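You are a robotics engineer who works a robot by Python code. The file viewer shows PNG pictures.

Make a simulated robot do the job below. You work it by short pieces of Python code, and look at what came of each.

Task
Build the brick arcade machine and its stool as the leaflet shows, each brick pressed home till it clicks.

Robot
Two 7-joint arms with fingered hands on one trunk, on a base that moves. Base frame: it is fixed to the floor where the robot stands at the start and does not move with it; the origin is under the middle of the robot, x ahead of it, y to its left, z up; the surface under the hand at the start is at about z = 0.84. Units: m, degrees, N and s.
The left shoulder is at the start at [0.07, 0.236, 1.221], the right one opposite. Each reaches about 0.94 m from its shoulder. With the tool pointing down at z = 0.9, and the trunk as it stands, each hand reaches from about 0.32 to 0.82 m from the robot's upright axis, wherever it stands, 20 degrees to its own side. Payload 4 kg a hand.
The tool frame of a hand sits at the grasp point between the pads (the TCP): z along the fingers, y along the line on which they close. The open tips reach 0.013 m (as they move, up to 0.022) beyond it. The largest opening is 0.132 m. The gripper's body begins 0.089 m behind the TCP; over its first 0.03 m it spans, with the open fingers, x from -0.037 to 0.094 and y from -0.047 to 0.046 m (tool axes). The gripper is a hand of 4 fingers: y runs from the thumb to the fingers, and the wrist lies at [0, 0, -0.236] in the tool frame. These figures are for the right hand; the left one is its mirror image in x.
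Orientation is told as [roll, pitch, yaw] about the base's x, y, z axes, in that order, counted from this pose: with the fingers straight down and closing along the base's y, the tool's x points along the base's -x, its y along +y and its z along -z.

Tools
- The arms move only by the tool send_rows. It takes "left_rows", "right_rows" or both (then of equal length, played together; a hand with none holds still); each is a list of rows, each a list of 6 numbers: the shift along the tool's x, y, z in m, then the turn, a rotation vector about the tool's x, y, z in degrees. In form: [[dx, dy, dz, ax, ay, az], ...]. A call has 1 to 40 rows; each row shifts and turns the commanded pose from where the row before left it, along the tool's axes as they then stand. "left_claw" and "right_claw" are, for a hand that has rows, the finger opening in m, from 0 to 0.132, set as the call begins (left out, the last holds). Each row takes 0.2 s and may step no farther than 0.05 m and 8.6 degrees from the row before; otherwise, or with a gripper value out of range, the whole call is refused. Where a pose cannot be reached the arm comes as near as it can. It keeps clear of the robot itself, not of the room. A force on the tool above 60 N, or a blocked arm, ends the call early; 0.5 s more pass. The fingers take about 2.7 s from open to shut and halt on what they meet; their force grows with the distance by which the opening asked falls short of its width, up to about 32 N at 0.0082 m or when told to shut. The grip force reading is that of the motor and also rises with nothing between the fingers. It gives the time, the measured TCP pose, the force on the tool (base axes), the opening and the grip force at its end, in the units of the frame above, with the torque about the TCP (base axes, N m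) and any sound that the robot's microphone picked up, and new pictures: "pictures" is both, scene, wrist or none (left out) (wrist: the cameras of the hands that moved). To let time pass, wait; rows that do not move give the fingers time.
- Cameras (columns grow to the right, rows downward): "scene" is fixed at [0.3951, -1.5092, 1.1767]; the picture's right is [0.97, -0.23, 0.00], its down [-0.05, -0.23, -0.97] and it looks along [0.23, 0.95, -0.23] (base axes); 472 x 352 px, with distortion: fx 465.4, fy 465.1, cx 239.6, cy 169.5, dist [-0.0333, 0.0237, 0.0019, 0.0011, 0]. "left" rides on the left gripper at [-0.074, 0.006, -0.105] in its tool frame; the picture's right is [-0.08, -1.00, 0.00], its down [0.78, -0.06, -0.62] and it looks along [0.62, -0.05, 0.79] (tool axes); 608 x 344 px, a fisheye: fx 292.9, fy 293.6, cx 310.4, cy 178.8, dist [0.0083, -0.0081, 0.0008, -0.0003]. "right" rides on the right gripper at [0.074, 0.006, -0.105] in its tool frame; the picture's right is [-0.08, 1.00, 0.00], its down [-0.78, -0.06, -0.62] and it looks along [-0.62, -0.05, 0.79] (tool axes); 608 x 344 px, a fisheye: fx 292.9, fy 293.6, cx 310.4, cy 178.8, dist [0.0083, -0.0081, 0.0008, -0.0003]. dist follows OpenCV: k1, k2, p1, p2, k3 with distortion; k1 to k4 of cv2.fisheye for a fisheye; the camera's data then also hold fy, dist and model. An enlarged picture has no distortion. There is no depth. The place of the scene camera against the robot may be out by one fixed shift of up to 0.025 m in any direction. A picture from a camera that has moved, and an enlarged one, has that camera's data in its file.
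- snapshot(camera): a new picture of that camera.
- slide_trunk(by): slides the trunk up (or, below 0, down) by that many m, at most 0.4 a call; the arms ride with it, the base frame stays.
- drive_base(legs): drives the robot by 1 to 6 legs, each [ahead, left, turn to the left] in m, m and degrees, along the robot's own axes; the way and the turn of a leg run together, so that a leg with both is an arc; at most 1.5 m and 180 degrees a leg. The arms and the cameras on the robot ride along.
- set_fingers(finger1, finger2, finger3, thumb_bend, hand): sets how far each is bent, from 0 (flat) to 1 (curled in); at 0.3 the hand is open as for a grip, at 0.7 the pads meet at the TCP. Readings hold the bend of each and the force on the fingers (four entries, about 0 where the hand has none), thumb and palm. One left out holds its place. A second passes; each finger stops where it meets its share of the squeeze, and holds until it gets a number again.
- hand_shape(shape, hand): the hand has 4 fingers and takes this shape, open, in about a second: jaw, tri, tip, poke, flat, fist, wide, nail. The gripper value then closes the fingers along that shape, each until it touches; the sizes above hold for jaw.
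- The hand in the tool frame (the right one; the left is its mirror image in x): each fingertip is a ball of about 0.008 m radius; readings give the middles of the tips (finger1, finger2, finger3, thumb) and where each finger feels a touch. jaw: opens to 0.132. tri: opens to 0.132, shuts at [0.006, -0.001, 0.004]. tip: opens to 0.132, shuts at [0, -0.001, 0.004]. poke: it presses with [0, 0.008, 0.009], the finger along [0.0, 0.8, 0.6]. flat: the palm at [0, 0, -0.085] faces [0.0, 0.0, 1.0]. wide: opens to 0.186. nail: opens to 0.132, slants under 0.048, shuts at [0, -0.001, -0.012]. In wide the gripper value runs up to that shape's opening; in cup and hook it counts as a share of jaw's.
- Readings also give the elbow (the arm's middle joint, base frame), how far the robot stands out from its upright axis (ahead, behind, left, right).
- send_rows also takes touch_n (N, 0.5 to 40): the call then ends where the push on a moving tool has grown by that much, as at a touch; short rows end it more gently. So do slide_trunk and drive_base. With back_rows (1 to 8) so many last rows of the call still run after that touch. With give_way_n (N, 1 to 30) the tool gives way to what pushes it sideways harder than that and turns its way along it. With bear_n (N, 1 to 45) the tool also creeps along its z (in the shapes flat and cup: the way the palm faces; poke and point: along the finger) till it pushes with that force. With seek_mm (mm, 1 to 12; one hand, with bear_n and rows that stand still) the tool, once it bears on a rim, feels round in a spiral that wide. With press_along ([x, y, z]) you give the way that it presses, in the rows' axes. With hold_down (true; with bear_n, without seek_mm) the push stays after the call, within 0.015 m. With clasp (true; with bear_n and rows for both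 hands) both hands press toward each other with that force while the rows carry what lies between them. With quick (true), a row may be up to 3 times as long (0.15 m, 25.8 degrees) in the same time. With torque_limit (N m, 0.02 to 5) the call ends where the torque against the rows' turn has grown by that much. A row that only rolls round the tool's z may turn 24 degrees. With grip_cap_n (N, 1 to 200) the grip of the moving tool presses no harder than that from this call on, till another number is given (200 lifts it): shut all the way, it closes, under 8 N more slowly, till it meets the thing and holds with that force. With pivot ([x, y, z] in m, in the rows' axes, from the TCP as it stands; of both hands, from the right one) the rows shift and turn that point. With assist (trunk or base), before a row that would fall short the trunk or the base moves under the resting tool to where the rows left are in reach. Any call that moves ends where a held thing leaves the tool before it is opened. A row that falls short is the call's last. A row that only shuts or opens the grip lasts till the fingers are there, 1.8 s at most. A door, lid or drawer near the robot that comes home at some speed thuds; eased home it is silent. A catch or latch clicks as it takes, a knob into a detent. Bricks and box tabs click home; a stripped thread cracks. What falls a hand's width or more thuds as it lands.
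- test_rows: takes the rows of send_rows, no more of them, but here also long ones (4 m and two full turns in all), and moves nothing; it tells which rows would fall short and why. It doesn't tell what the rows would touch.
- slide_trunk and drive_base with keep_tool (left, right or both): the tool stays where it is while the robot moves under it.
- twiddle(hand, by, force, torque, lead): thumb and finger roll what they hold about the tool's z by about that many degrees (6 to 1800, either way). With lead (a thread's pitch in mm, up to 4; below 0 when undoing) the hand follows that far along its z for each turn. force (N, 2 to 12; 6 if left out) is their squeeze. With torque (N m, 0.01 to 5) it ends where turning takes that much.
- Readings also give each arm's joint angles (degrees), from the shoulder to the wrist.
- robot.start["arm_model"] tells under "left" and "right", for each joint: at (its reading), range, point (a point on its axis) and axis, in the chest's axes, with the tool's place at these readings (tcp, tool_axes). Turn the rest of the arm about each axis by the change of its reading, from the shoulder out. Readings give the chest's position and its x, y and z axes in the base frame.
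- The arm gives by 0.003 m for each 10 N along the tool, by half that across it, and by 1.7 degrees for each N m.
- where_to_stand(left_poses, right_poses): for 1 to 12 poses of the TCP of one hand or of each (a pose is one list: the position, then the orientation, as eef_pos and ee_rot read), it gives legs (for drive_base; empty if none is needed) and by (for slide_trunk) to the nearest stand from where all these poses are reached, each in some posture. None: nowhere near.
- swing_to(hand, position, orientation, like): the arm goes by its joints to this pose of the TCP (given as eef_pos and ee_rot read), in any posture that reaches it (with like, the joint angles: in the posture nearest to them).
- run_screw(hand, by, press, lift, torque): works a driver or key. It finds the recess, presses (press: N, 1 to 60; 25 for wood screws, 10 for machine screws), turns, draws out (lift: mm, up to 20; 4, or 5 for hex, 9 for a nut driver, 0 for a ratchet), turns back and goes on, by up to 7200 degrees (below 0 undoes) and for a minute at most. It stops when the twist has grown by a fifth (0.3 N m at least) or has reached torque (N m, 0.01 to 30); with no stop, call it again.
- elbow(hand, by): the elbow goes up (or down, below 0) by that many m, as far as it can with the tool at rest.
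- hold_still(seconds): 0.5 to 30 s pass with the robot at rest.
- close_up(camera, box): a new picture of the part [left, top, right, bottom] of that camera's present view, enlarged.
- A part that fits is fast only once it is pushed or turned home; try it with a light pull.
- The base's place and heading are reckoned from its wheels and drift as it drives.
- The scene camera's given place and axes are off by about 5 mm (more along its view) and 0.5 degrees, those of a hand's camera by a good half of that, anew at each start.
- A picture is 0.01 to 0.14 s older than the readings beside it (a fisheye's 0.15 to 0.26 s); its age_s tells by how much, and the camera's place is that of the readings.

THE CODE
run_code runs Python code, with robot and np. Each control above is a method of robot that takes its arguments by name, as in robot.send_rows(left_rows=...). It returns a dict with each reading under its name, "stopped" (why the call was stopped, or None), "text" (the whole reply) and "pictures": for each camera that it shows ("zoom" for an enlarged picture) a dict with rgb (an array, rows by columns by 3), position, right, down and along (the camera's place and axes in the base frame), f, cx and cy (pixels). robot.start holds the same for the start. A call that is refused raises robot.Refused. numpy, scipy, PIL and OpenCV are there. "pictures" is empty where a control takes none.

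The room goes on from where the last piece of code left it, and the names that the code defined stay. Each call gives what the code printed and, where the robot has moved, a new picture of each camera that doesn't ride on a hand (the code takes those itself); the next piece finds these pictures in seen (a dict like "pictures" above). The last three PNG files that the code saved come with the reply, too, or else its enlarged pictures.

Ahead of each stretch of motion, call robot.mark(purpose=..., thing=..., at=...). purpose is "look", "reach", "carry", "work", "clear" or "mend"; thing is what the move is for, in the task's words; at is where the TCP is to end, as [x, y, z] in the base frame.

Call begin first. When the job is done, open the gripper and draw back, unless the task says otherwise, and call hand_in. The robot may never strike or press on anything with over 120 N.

Request:
begin()

```text
The code runs in /workdir/runs/start0.
time: 0.0
left_eef_pos: [0.4849, -0.0129, 1.1585]
left_ee_rot: [0.2, 0.0, 0.0]
left_ft_force: [0.4, 0.0, 0.4]
left_torque: [0.03, 0.02, -0.03]
left_gripper_width: 0.1318
left_grip_force: 0.1
left_shape: jaw
left_bend: [0.3, 0.3, 0.3, 0.3]
left_finger forces: [0.0, 0.1, 0.0, 0.1, 0.0, 0.0]
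left_fingertips: [[-0.0235, 0.0742, 0.0053], [0.0, 0.0744, 0.0049], [0.0234, 0.0735, 0.0059], [-0.0002, -0.0763, 0.004]]
left_joint angles: [135.5, 5.6, -107.4, 88.4, -79.8, 45.4, -100.1]
left_elbow: [0.3187, 0.2384, 1.4633]
right_eef_pos: [0.4134, -0.3237, 1.0779]
right_ee_rot: [0.0, 0.1, 0.0]
right_ft_force: [-0.6, 0.7, 0.1]
right_torque: [0.03, -0.01, 0.02]
right_gripper_width: 0.1318
right_grip_force: 0.0
right_shape: jaw
right_bend: [0.3, 0.3, 0.3, 0.3]
right_finger forces: [0.0, 0.0, 0.1, 0.0, 0.0, 0.0]
right_fingertips: [[0.0231, 0.0741, 0.0052], [-0.0001, 0.074, 0.005], [-0.0223, 0.0736, 0.005], [-0.0001, -0.0747, 0.0042]]
right_joint angles: [-16.0, 133.3, 27.5, 126.1, -66.4, 35.2, 60.5]
right_elbow: [0.1641, -0.4806, 1.455]
trunk travel left (down, up): [-0.7, 0.24]
robot x, y, heading: [0.0004, -0.0027, -0.2]
stands out: [0.586, 0.288, 0.305, 0.563]
chest position: [0.0027, -0.0019, 1.2193]
chest axes: [[1.0, 0.0, -0.003], [0.0, 1.0, 0.0013], [0.003, -0.0013, 1.0]]
at 0 s; pictures: scene
```

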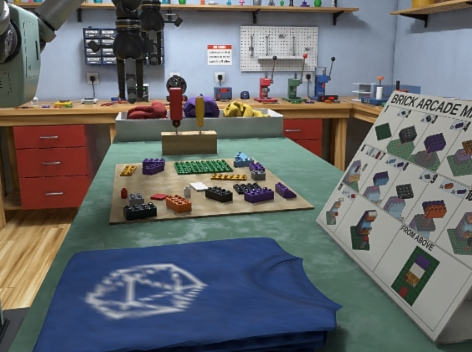

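```python
import cv2, json
from PIL import Image
print(robot.start.keys())
def sv(p,name):
    Image.fromarray(p['rgb']).save(name)
r=robot.snapshot(camera='left'); pl=r['pictures']['left']; sv(pl,'l0.png')
print({k:v for k,v in pl.items() if k!='rgb'})
r=robot.snapshot(camera='right'); pr=r['pictures']['right']; sv(pr,'r0.png')
print({k:v for k,v in pr.items() if k!='rgb'})
r=robot.close_up(camera='scene',box=[100,135,320,235]); z=r['pictures']['zoom']; sv(z,'z0.png')
print({k:v for k,v in z.items() if k!='rgb'}, z['rgb'].shape)
print(robot.start['arm_model'])
```

```text
dict_keys(['stopped', 'text', 'time', 'left_eef_pos', 'left_ee_rot', 'left_ft_force', 'left_torque', 'left_gripper_width', 'left_grip_force', 'left_shape', 'left_bend', 'left_finger forces', 'left_fingertips', 'left_joint angles', 'left_elbow', 'right_eef_pos', 'right_ee_rot', 'right_ft_force', 'right_torque', 'right_gripper_width', 'right_grip_force', 'right_shape', 'right_bend', 'right_finger forces', 'right_fingertips', 'right_joint angles', 'right_elbow', 'trunk travel left (down, up)', 'robot x, y, heading', 'stands out', 'chest position', 'chest axes', 'pictures', 'arm_model'])
{'position': array([ 0.5604, -0.0086,  1.2638]), 'right': array([ 7.81e-02, -9.97e-01,  4.00e-04]), 'down': array([-0.7843, -0.0612,  0.6173]), 'along': array([-0.6154, -0.0485, -0.7867]), 'f': 292.9, 'cx': 310.4, 'cy': 178.8, 'fy': 293.6, 'dist': array([ 0.0083, -0.0081,  0.0008, -0.0003]), 'model': 'fisheye', 'age_s': 0.209}
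{'position': array([ 0.3401, -0.3177,  1.1823]), 'right': array([ 7.73e-02,  9.97e-01, -7.00e-04]), 'down': array([ 0.7857, -0.0604,  0.6156]), 'along': array([ 0.6138, -0.0481, -0.788 ]), 'f': 292.9, 'cx': 310.4, 'cy': 178.8, 'fy': 293.6, 'dist': array([ 0.0083, -0.0081,  0.0008, -0.0003]), 'model': 'fisheye', 'age_s': 0.211}
{'position': array([ 0.3951, -1.5092,  1.1767]), 'right': array([ 0.9729, -0.2314,  0.    ]), 'down': array([-0.0543, -0.2283, -0.9721]), 'along': array([ 0.225 ,  0.9457, -0.2347]), 'f': 995.6, 'cx': 299.8, 'cy': 142.3, 'age_s': 0.096} (351, 472, 3)
{'left': {'at': [135.47, 5.55, -107.39, 88.36, -79.8, 45.39, -100.14], 'range': [[-66.0, 170.0], [-23.0, 147.0], [-147.0, 147.0], [2.0, 144.0], [-84.0, 84.0], [-115.0, 115.0], [-172.0, 172.0]], 'point': [[0.0664, 0.1639, 0.0003], [0.0664, 0.2371, 0.0002], [0.1389, 0.2473, 0.0743], [0.3168, 0.2413, 0.2429], [0.4219, -0.0201, 0.2313], [0.4772, -0.0104, 0.1765], [0.4775, -0.0105, 0.1215]], 'axis': [[0.0, -1.0, 0.0013], [-0.715, 0.0009, 0.6992], [-0.6959, -0.0977, -0.7115], [0.6621, 0.2965, -0.6883], [-0.6876, -0.1248, -0.7152], [-0.176, 0.9844, -0.0026], [-0.0051, 0.0017, 1.0]], 'slides': [False, False, False, False, False, False, False], 'tcp': [0.4784, -0.0108, -0.0598], 'tool_axes': [[-1.0, 0.0, -0.0051], [0.0, 1.0, -0.0017], [0.0051, -0.0017, -1.0]]}, 'right': {'at': [-16.05, 133.32, 27.46, 126.06, -66.43, 35.23, 60.52], 'range': [[-66.0, 170.0], [-23.0, 147.0], [-147.0, 147.0], [2.0, 144.0], [-84.0, 84.0], [-115.0, 115.0], [-172.0, 172.0]], 'point': [[0.0664, -0.1606, 0.0007], [0.0664, -0.2339, 0.0008], [0.0859, -0.3096, 0.0697], [0.1612, -0.4764, 0.2328], [0.3666, -0.2974, 0.1601], [0.4063, -0.3198, 0.0962], [0.4066, -0.3199, 0.0412]], 'axis': [[0.0, -1.0, 0.0013], [-0.9619, 0.0004, 0.2735], [0.1877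, -0.7267, 0.6609], [-0.267, 0.6097, 0.7463], [0.7081, -0.4011, 0.5811], [0.4924, 0.8704, 0.0008], [0.005, -0.0019, -1.0]], 'slides': [False, False, False, False, False, False, False], 'tcp': [0.4075, -0.3203, -0.1401], 'tool_axes': [[-1.0, 0.0003, -0.005], [0.0003, 1.0, -0.0019], [0.005, -0.0019, -1.0]]}}
at 0 s; pictures: l0.png, r0.png, z0.png
```

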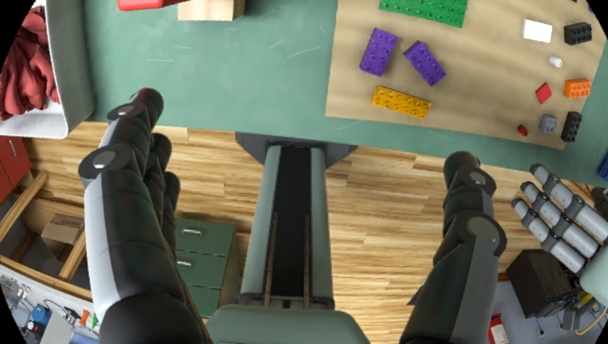

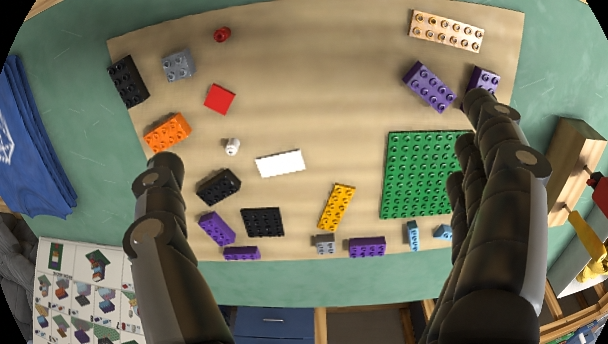

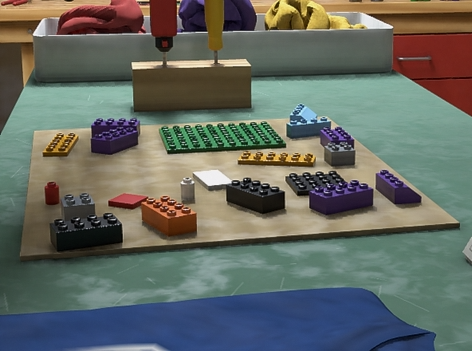

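```python
def cu(cam,box,name=None,scale=2):
    r=robot.close_up(camera=cam,box=box); z=r['pictures']['zoom']
    if name:
        im=Image.fromarray(z['rgb']); 
        if scale!=1: im=im.resize((int(im.width*scale),int(im.height*scale)),Image.LANCZOS)
        im.save(name)
    return z
z=cu('scene',[310,80,472,352],'a.png',3)
print(z['rgb'].shape)
z=cu('scene',[355,85,472,175],'b.png',2)
z=cu('right',[20,230,150,344],'c.png',2)
```

```text
(351, 472, 3)
at 0 s; pictures: a.png, b.png, c.png
```

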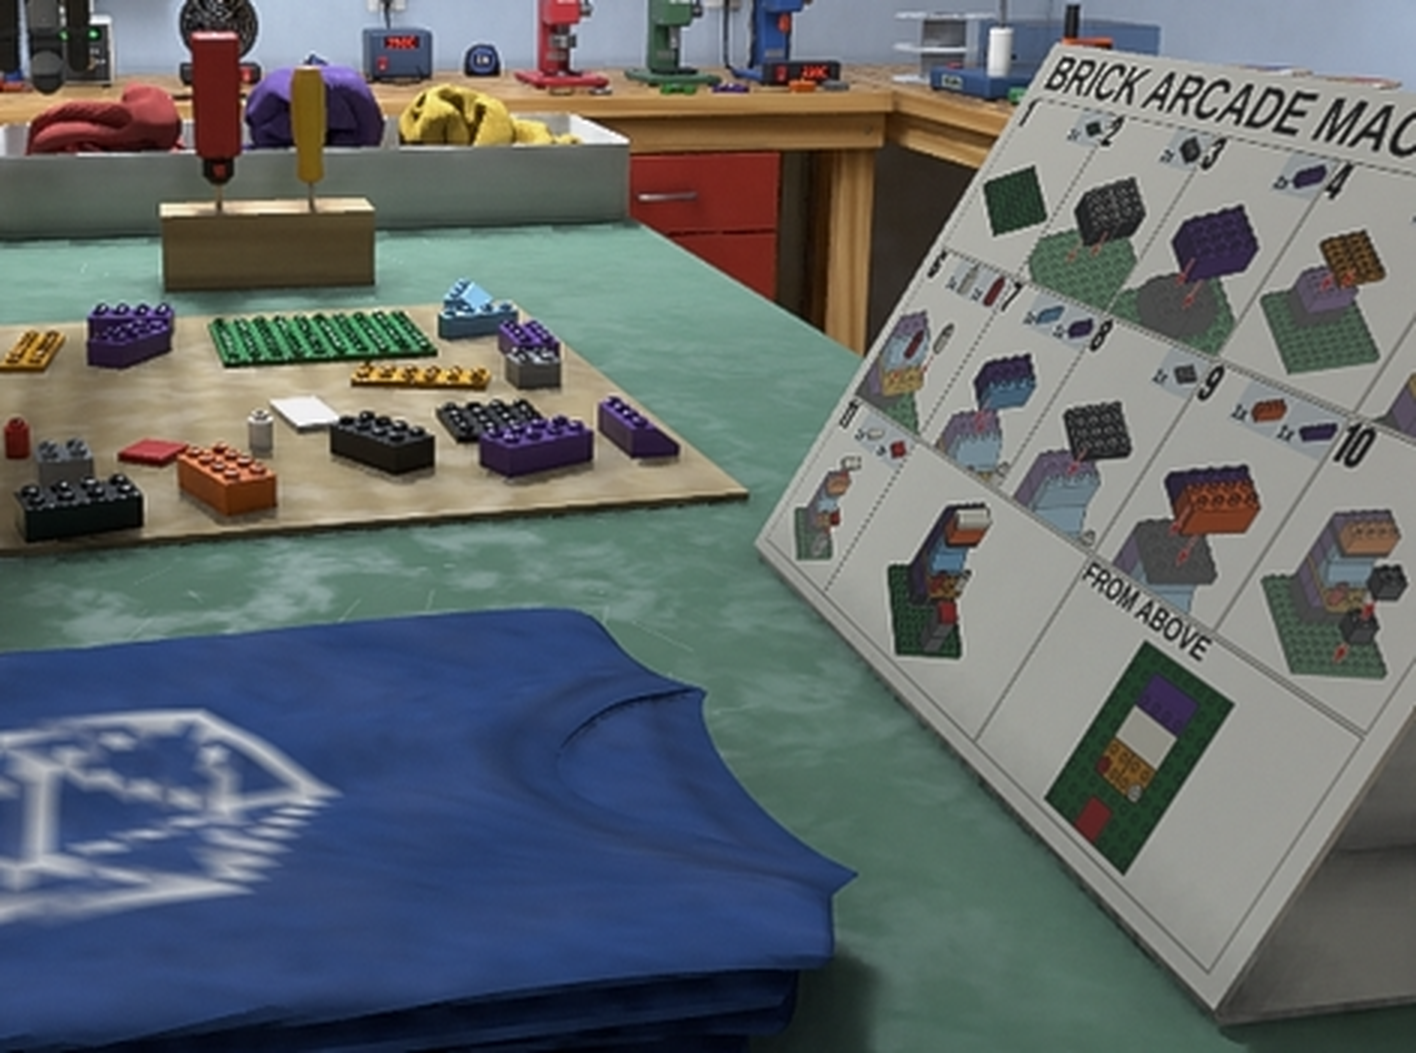

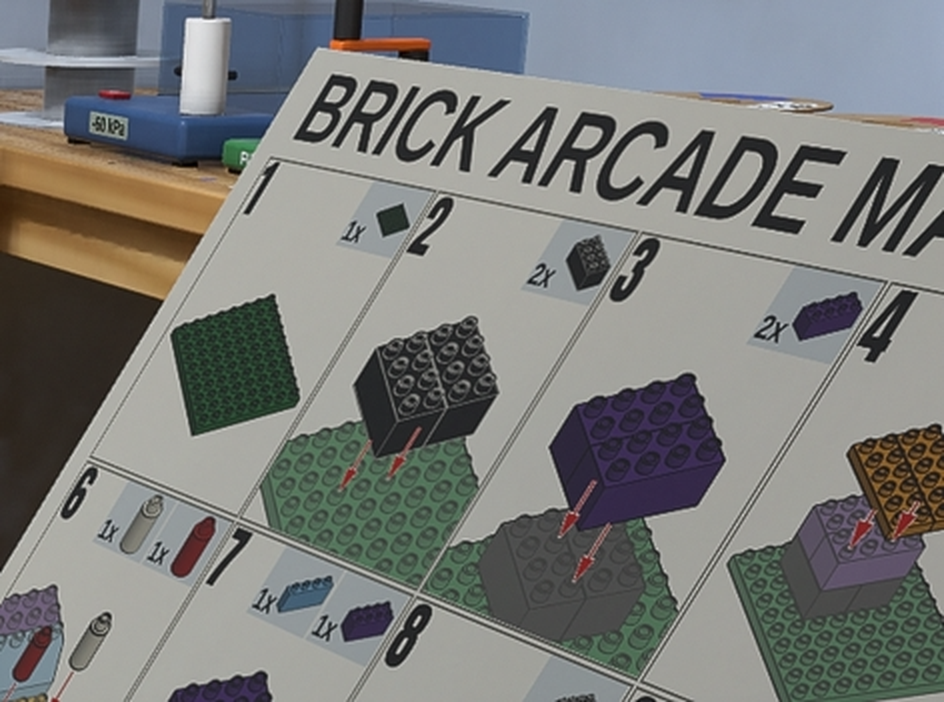

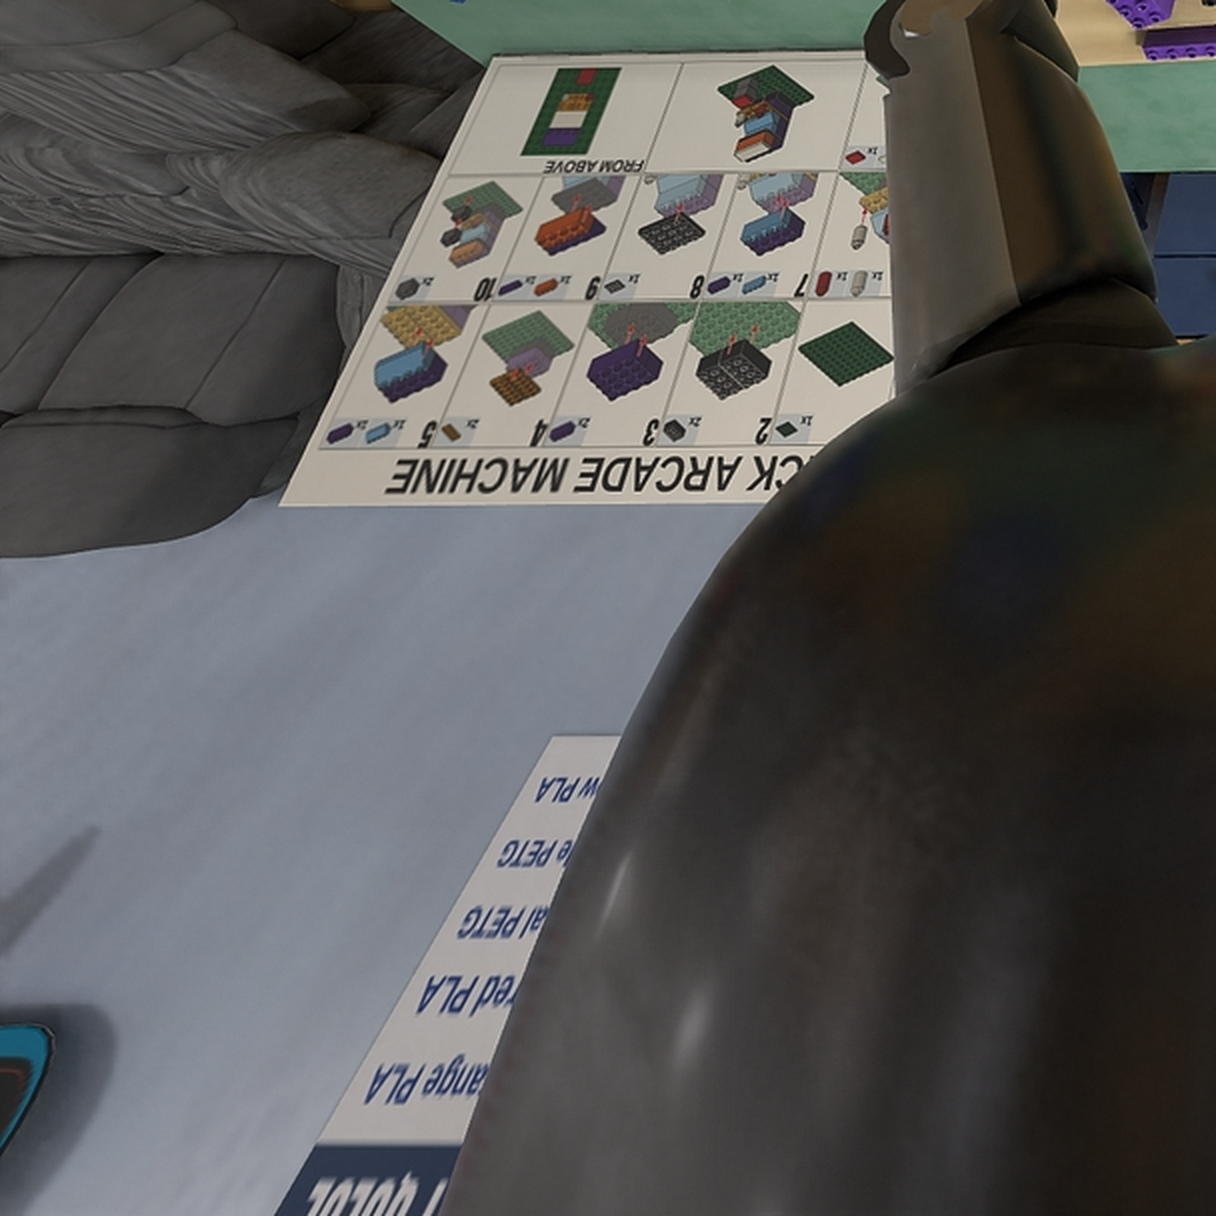

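```python
z=cu('scene',[360,110,439,169],'a.png',2.5)
z=cu('scene',[400,115,472,174],'b.png',2.5)
z=cu('scene',[335,150,414,209],'c.png',2.5)
```

```text
at 0 s; pictures: a.png, b.png, c.png
```

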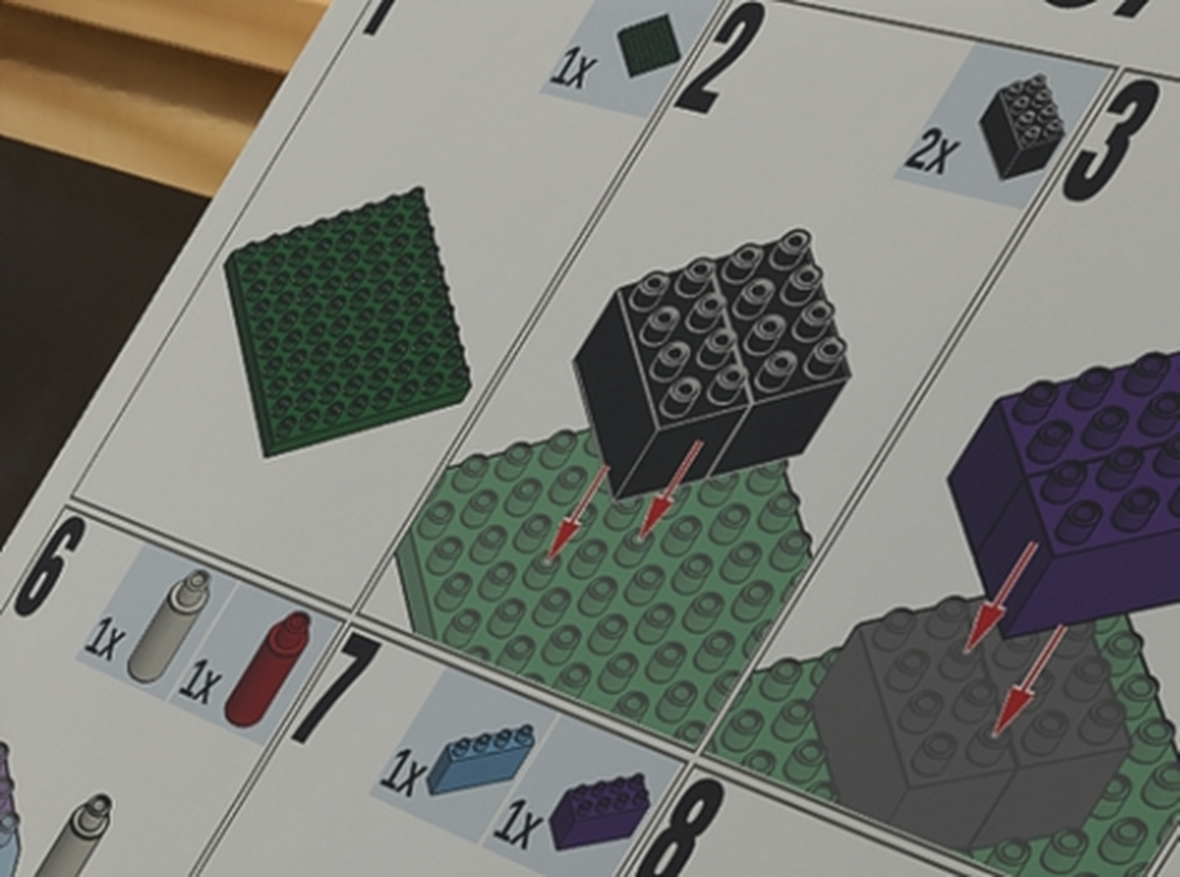

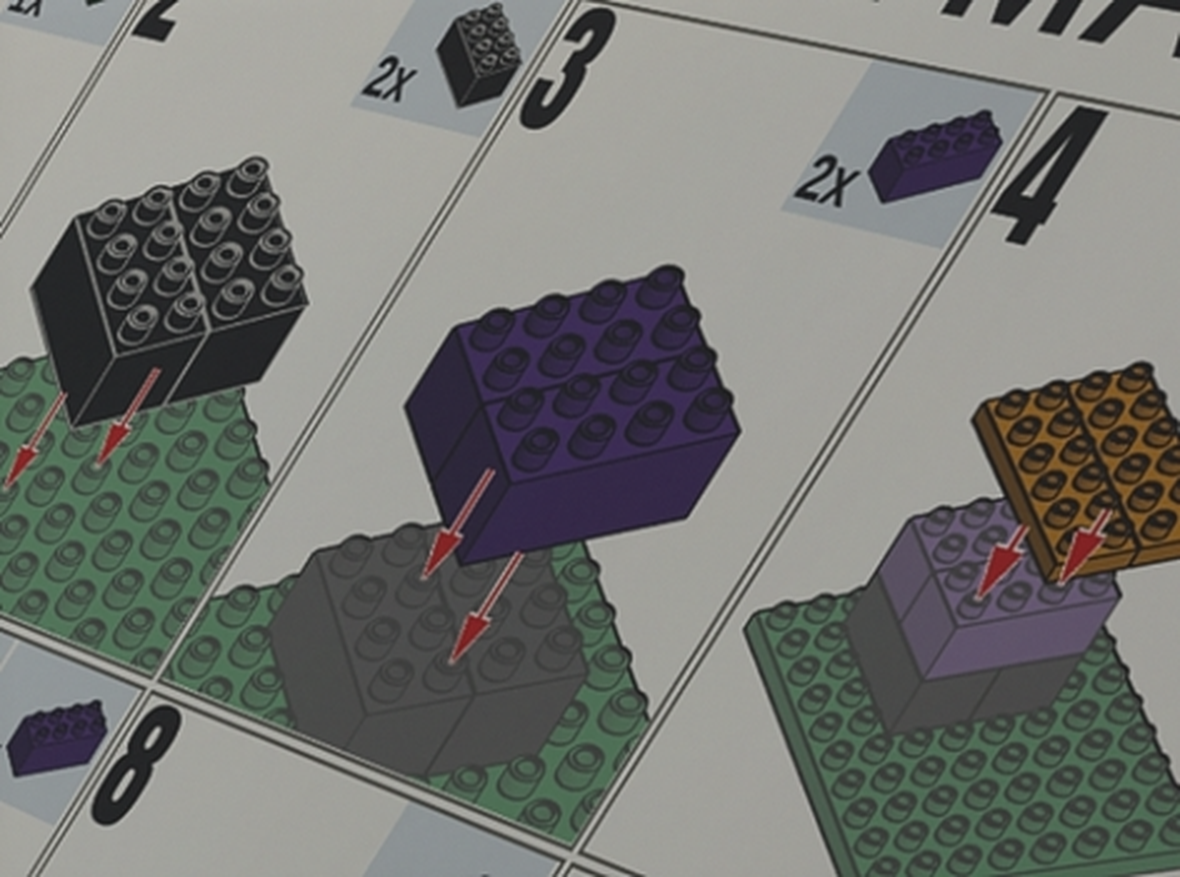

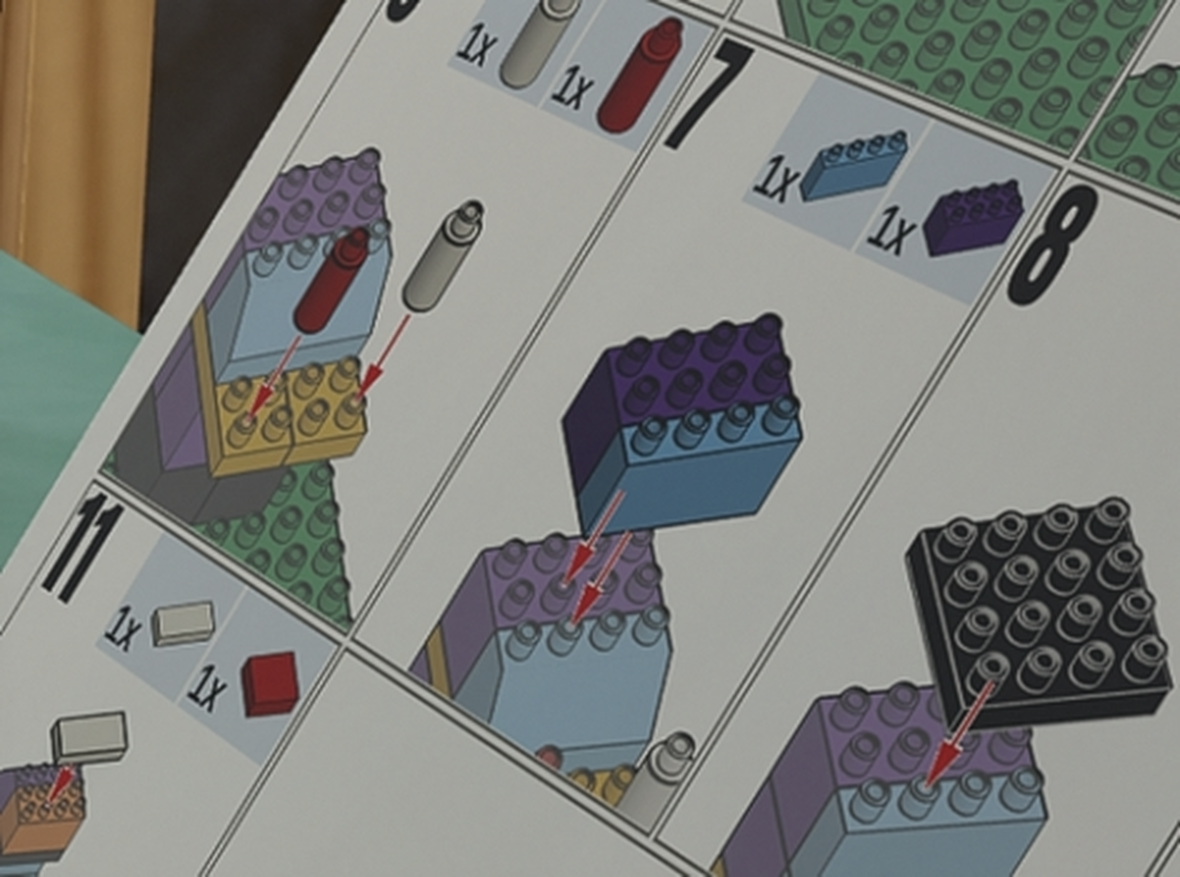

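```python
def ray(p,u,v):
    u=np.atleast_1d(np.array(u,float)); v=np.atleast_1d(np.array(v,float))
    fy=p.get('fy',p['f'])
    K=np.array([[p['f'],0,p['cx']],[0,fy,p['cy']],[0,0,1]])
    pts=np.stack([u,v],-1).reshape(-1,1,2)
    if p.get('model')=='fisheye':
        x=(u-p['cx'])/p['f']; y=(v-p['cy'])/fy
        rd=np.hypot(x,y); th=rd.copy(); k=p['dist']
        for _ in range(20):
            th=rd/(1+k[0]*th**2+k[1]*th**4+k[2]*th**6+k[3]*th**8)
        s=np.sin(th)/np.maximum(rd,1e-9)
        c=np.stack([x*s,y*s,np.cos(th)],-1)
    elif p.get('dist') is not None:
        q=cv2.undistortPoints(pts,K,np.array(p['dist'],float)).reshape(-1,2)
        c=np.c_[q,np.ones(len(q))]
    else:
        c=np.stack([(u-p['cx'])/p['f'],(v-p['cy'])/fy,np.ones_like(u)],-1)
    d=c@np.array([p['right'],p['down'],p['along']])
    return d/np.linalg.norm(d,axis=-1,keepdims=True)
def proj(p,P):
    P=np.asarray(P,float)
    c=(P-p['position'])@np.array([p['right'],p['down'],p['along']]).T
    fy=p.get('fy',p['f'])
    if p.get('model')=='fisheye':
        r=np.hypot(c[...,0],c[...,1]); th=np.arctan2(r,c[...,2]); k=p['dist']
        td=th*(1+k[0]*th**2+k[1]*th**4+k[2]*th**6+k[3]*th**8)
        s=td/np.maximum(r,1e-12); x=c[...,0]*s; y=c[...,1]*s
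    else:
        x=c[...,0]/c[...,2]; y=c[...,1]/c[...,2]
        if p.get('dist') is not None:
            k1,k2,p1,p2,k3=p['dist']; r2=x*x+y*y; f=1+k1*r2+k2*r2**2+k3*r2**3
            x,y=x*f+2*p1*x*y+p2*(r2+2*x*x), y*f+p1*(r2+2*y*y)+2*p2*x*y
    return np.stack([x*p['f']+p['cx'],y*fy+p['cy']],-1)
def onz(p,u,v,z):
    d=ray(p,u,v); t=(z-p['position'][2])/d[:,2]
    return (p['position']+d*t[:,None]).squeeze()
def tri(obs):
    A=np.zeros((3,3));b=np.zeros(3)
    for p,u,v in obs:
        d=ray(p,u,v)[0]; M=np.eye(3)-np.outer(d,d); A+=M; b+=M@p['position']
    P=np.linalg.solve(A,b)
    return P,[np.linalg.norm(np.cross(P-p['position'],ray(p,u,v)[0])) for p,u,v in obs]
zs=cu('scene',[310,80,472,352]); zr=cu('right',[20,230,150,344])
print({k:v for k,v in zr.items() if k!='rgb'},zr['rgb'].shape)
print({k:v for k,v in zs.items() if k!='rgb'})
# leaflet corners
BR,e=tri([(zs,1218/3,1017/3),(zr,493/2,56/2)]); print(BR,e)
A,e=tri([(zs,1086/3,563/3),(zr,645/2,174/2)]); print(A,e)
B,e=tri([(zs,977/3,738/3),(zr,682/2,64/2)]); print(B,e)
for uv in [(757,545),(1218,1017)]:
    print(onz(zs,uv[0]/3,uv[1]/3,0.84))
```

```text
{'position': array([ 0.3401, -0.3177,  1.1823]), 'right': array([ 7.73e-02,  9.97e-01, -7.00e-04]), 'down': array([ 0.7857, -0.0604,  0.6156]), 'along': array([ 0.6138, -0.0481, -0.788 ]), 'f': 312.0, 'cx': 669.0, 'cy': -61.4, 'age_s': 0.211} (608, 608, 3)
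{'position': array([ 0.3951, -1.5092,  1.1767]), 'right': array([ 0.9729, -0.2314,  0.    ]), 'down': array([-0.0543, -0.2283, -0.9721]), 'along': array([ 0.225 ,  0.9457, -0.2347]), 'f': 595.8, 'cx': 153.9, 'cy': 115.7, 'age_s': 0.096}
[ 0.73761303 -1.08795612  0.84788375] [np.float64(0.0029393228085710247), np.float64(0.0029393228085707775)]
[ 0.79303913 -0.91495183  0.92989121] [np.float64(0.0035487529946311215), np.float64(0.00354875299463119)]
[ 0.75020985 -0.91488659  0.85763392] [np.float64(0.002022417076205235), np.float64(0.0020224170762051124)]
[ 0.76857732 -0.641517    0.84      ]
[ 0.74151099 -1.08077553  0.84      ]
at 0 s; pictures: 011_zoom.png, 012_zoom.png
```

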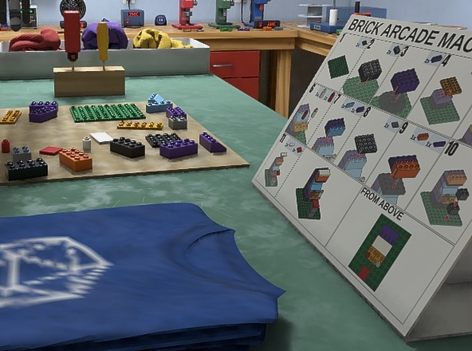

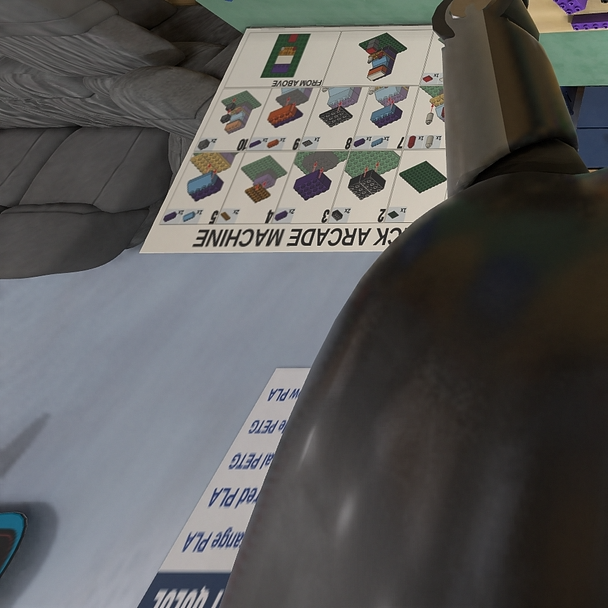

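```python
BL=np.array([0.7686,-0.6415,0.845]); BRp=np.array([0.7405,-1.0808,0.845])
ex=(BRp-BL)/np.linalg.norm(BRp-BL); ey=A-BL; ey-=ex*(ey@ex); ey/=np.linalg.norm(ey)
print(ex,ey)
def mosaic(tiles,O,ex,ey,xr,yr,res):
    xs=np.arange(xr[0],xr[1],res); ys=np.arange(yr[1],yr[0],-res)
    X,Y=np.meshgrid(xs,ys); P=O+X[...,None]*ex+Y[...,None]*ey
    acc=np.zeros(X.shape+(3,),np.float32); w=np.zeros(X.shape,np.float32)
    for t in tiles:
        uv=proj(t,P).astype(np.float32); h,wd=t['rgb'].shape[:2]
        im=cv2.remap(t['rgb'],uv[...,0],uv[...,1],cv2.INTER_CUBIC)
        ww=np.clip(np.minimum(np.minimum(uv[...,0],wd-1-uv[...,0]),np.minimum(uv[...,1],h-1-uv[...,1])),0,30)
        acc+=im*ww[...,None]; w+=ww
    return (acc/np.maximum(w,1e-6)[...,None]).clip(0,255).astype(np.uint8)
tiles=[]
for x0 in [310,352,393]:
    for y0 in range(85,300,45):
        tiles.append(cu('scene',[x0,y0,x0+79,y0+59]))
M=mosaic(tiles,BL,ex,ey,(-0.01,0.46),(-0.01,0.34),0.00015)
print(M.shape)
Image.fromarray(M).resize((M.shape[1]//2,M.shape[0]//2),Image.LANCZOS).save('a.png')
tr=[]
for x0 in [30,70]:
    for y0 in [235,270,300]:
        tr.append(cu('right',[x0,y0,x0+60,min(344,y0+44)]))
print([t['f'] for t in tr])
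M2=mosaic(tr,BL,ex,ey,(-0.01,0.46),(-0.01,0.34),0.00015)
Image.fromarray(M2).resize((M.shape[1]//2,M.shape[0]//2),Image.LANCZOS).save('b.png')
```

```text
[-0.06383494 -0.99796047  0.        ] [ 0.4412285  -0.02822336  0.89695087]
(2334, 3134, 3)
[1065.7, 946.4, 828.8, 1457.0, 1325.1, 1191.7]
at 0 s; pictures: a.png, b.png
```

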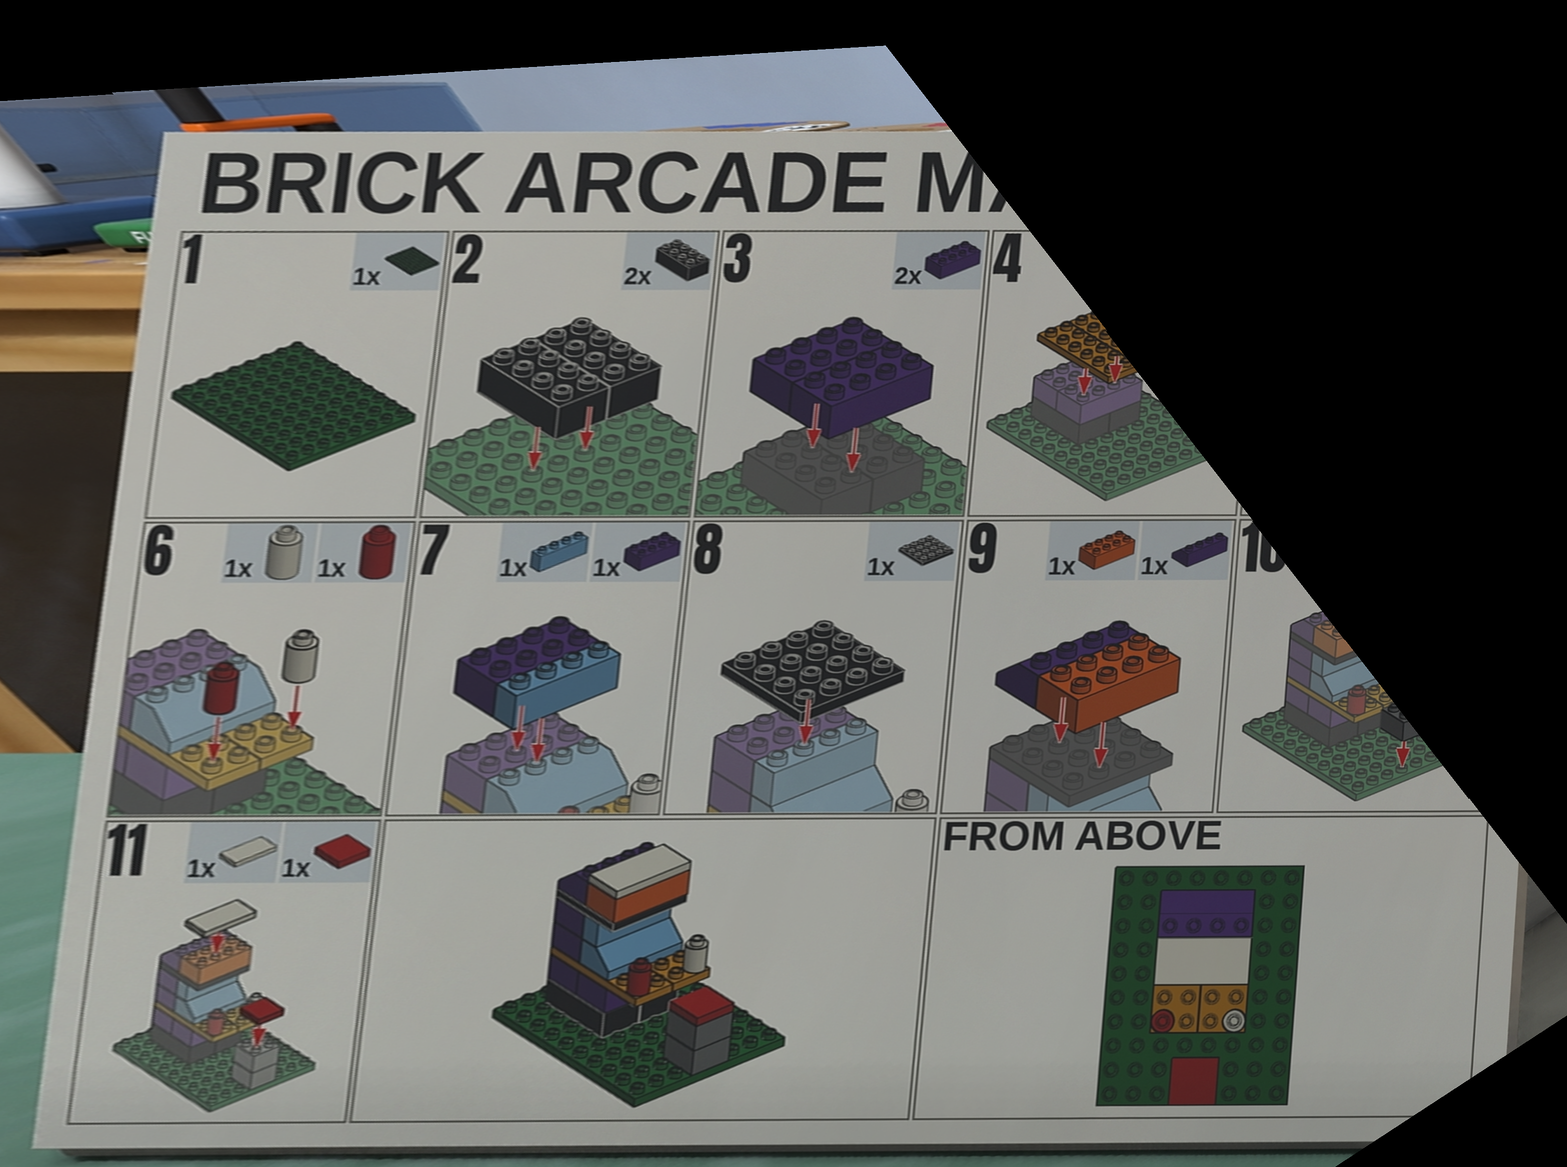

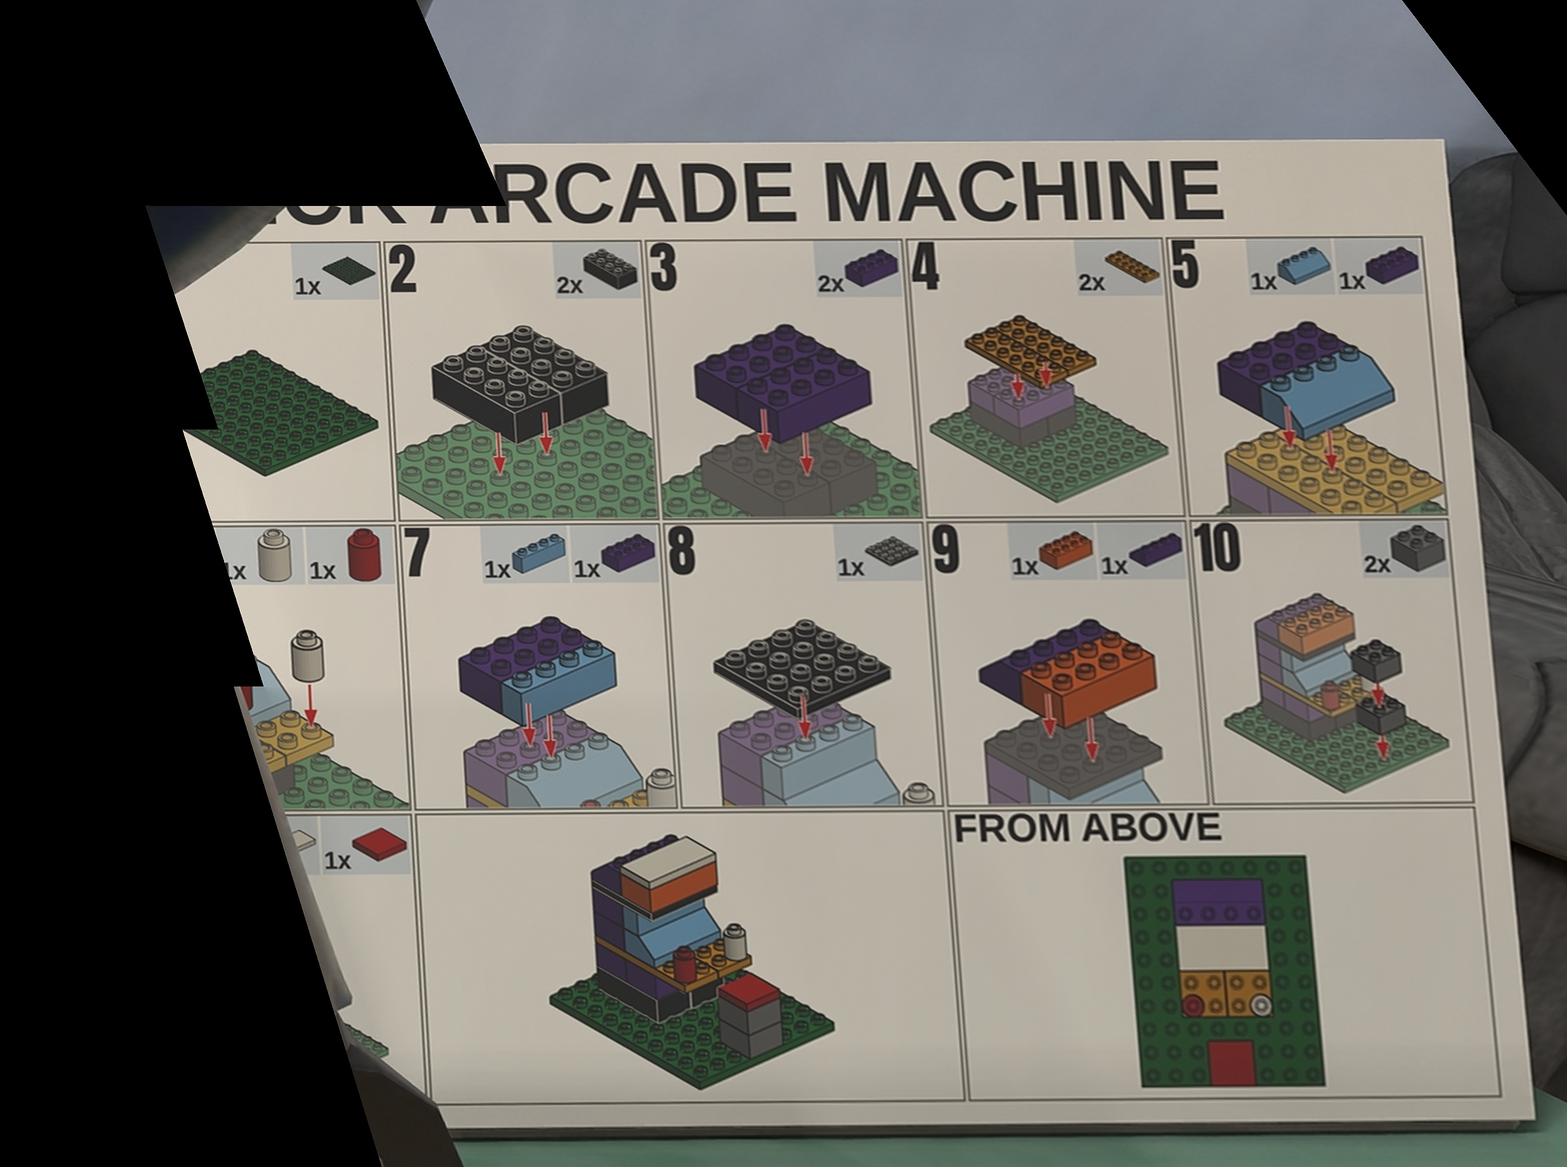

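```python
def crop(M,box,name,s=1):
    im=Image.fromarray(M).crop(box); im=im.resize((int(im.width*s),int(im.height*s)),Image.LANCZOS); im.save(name)
crop(M,(900,1620,2700,2260),'a.png',1)
crop(M2,(1800,460,2960,1620),'b.png',1.3)
crop(M,(800,460,2500,1640),'c.png',1)
```

```text
at 0 s; pictures: a.png, b.png, c.png
```

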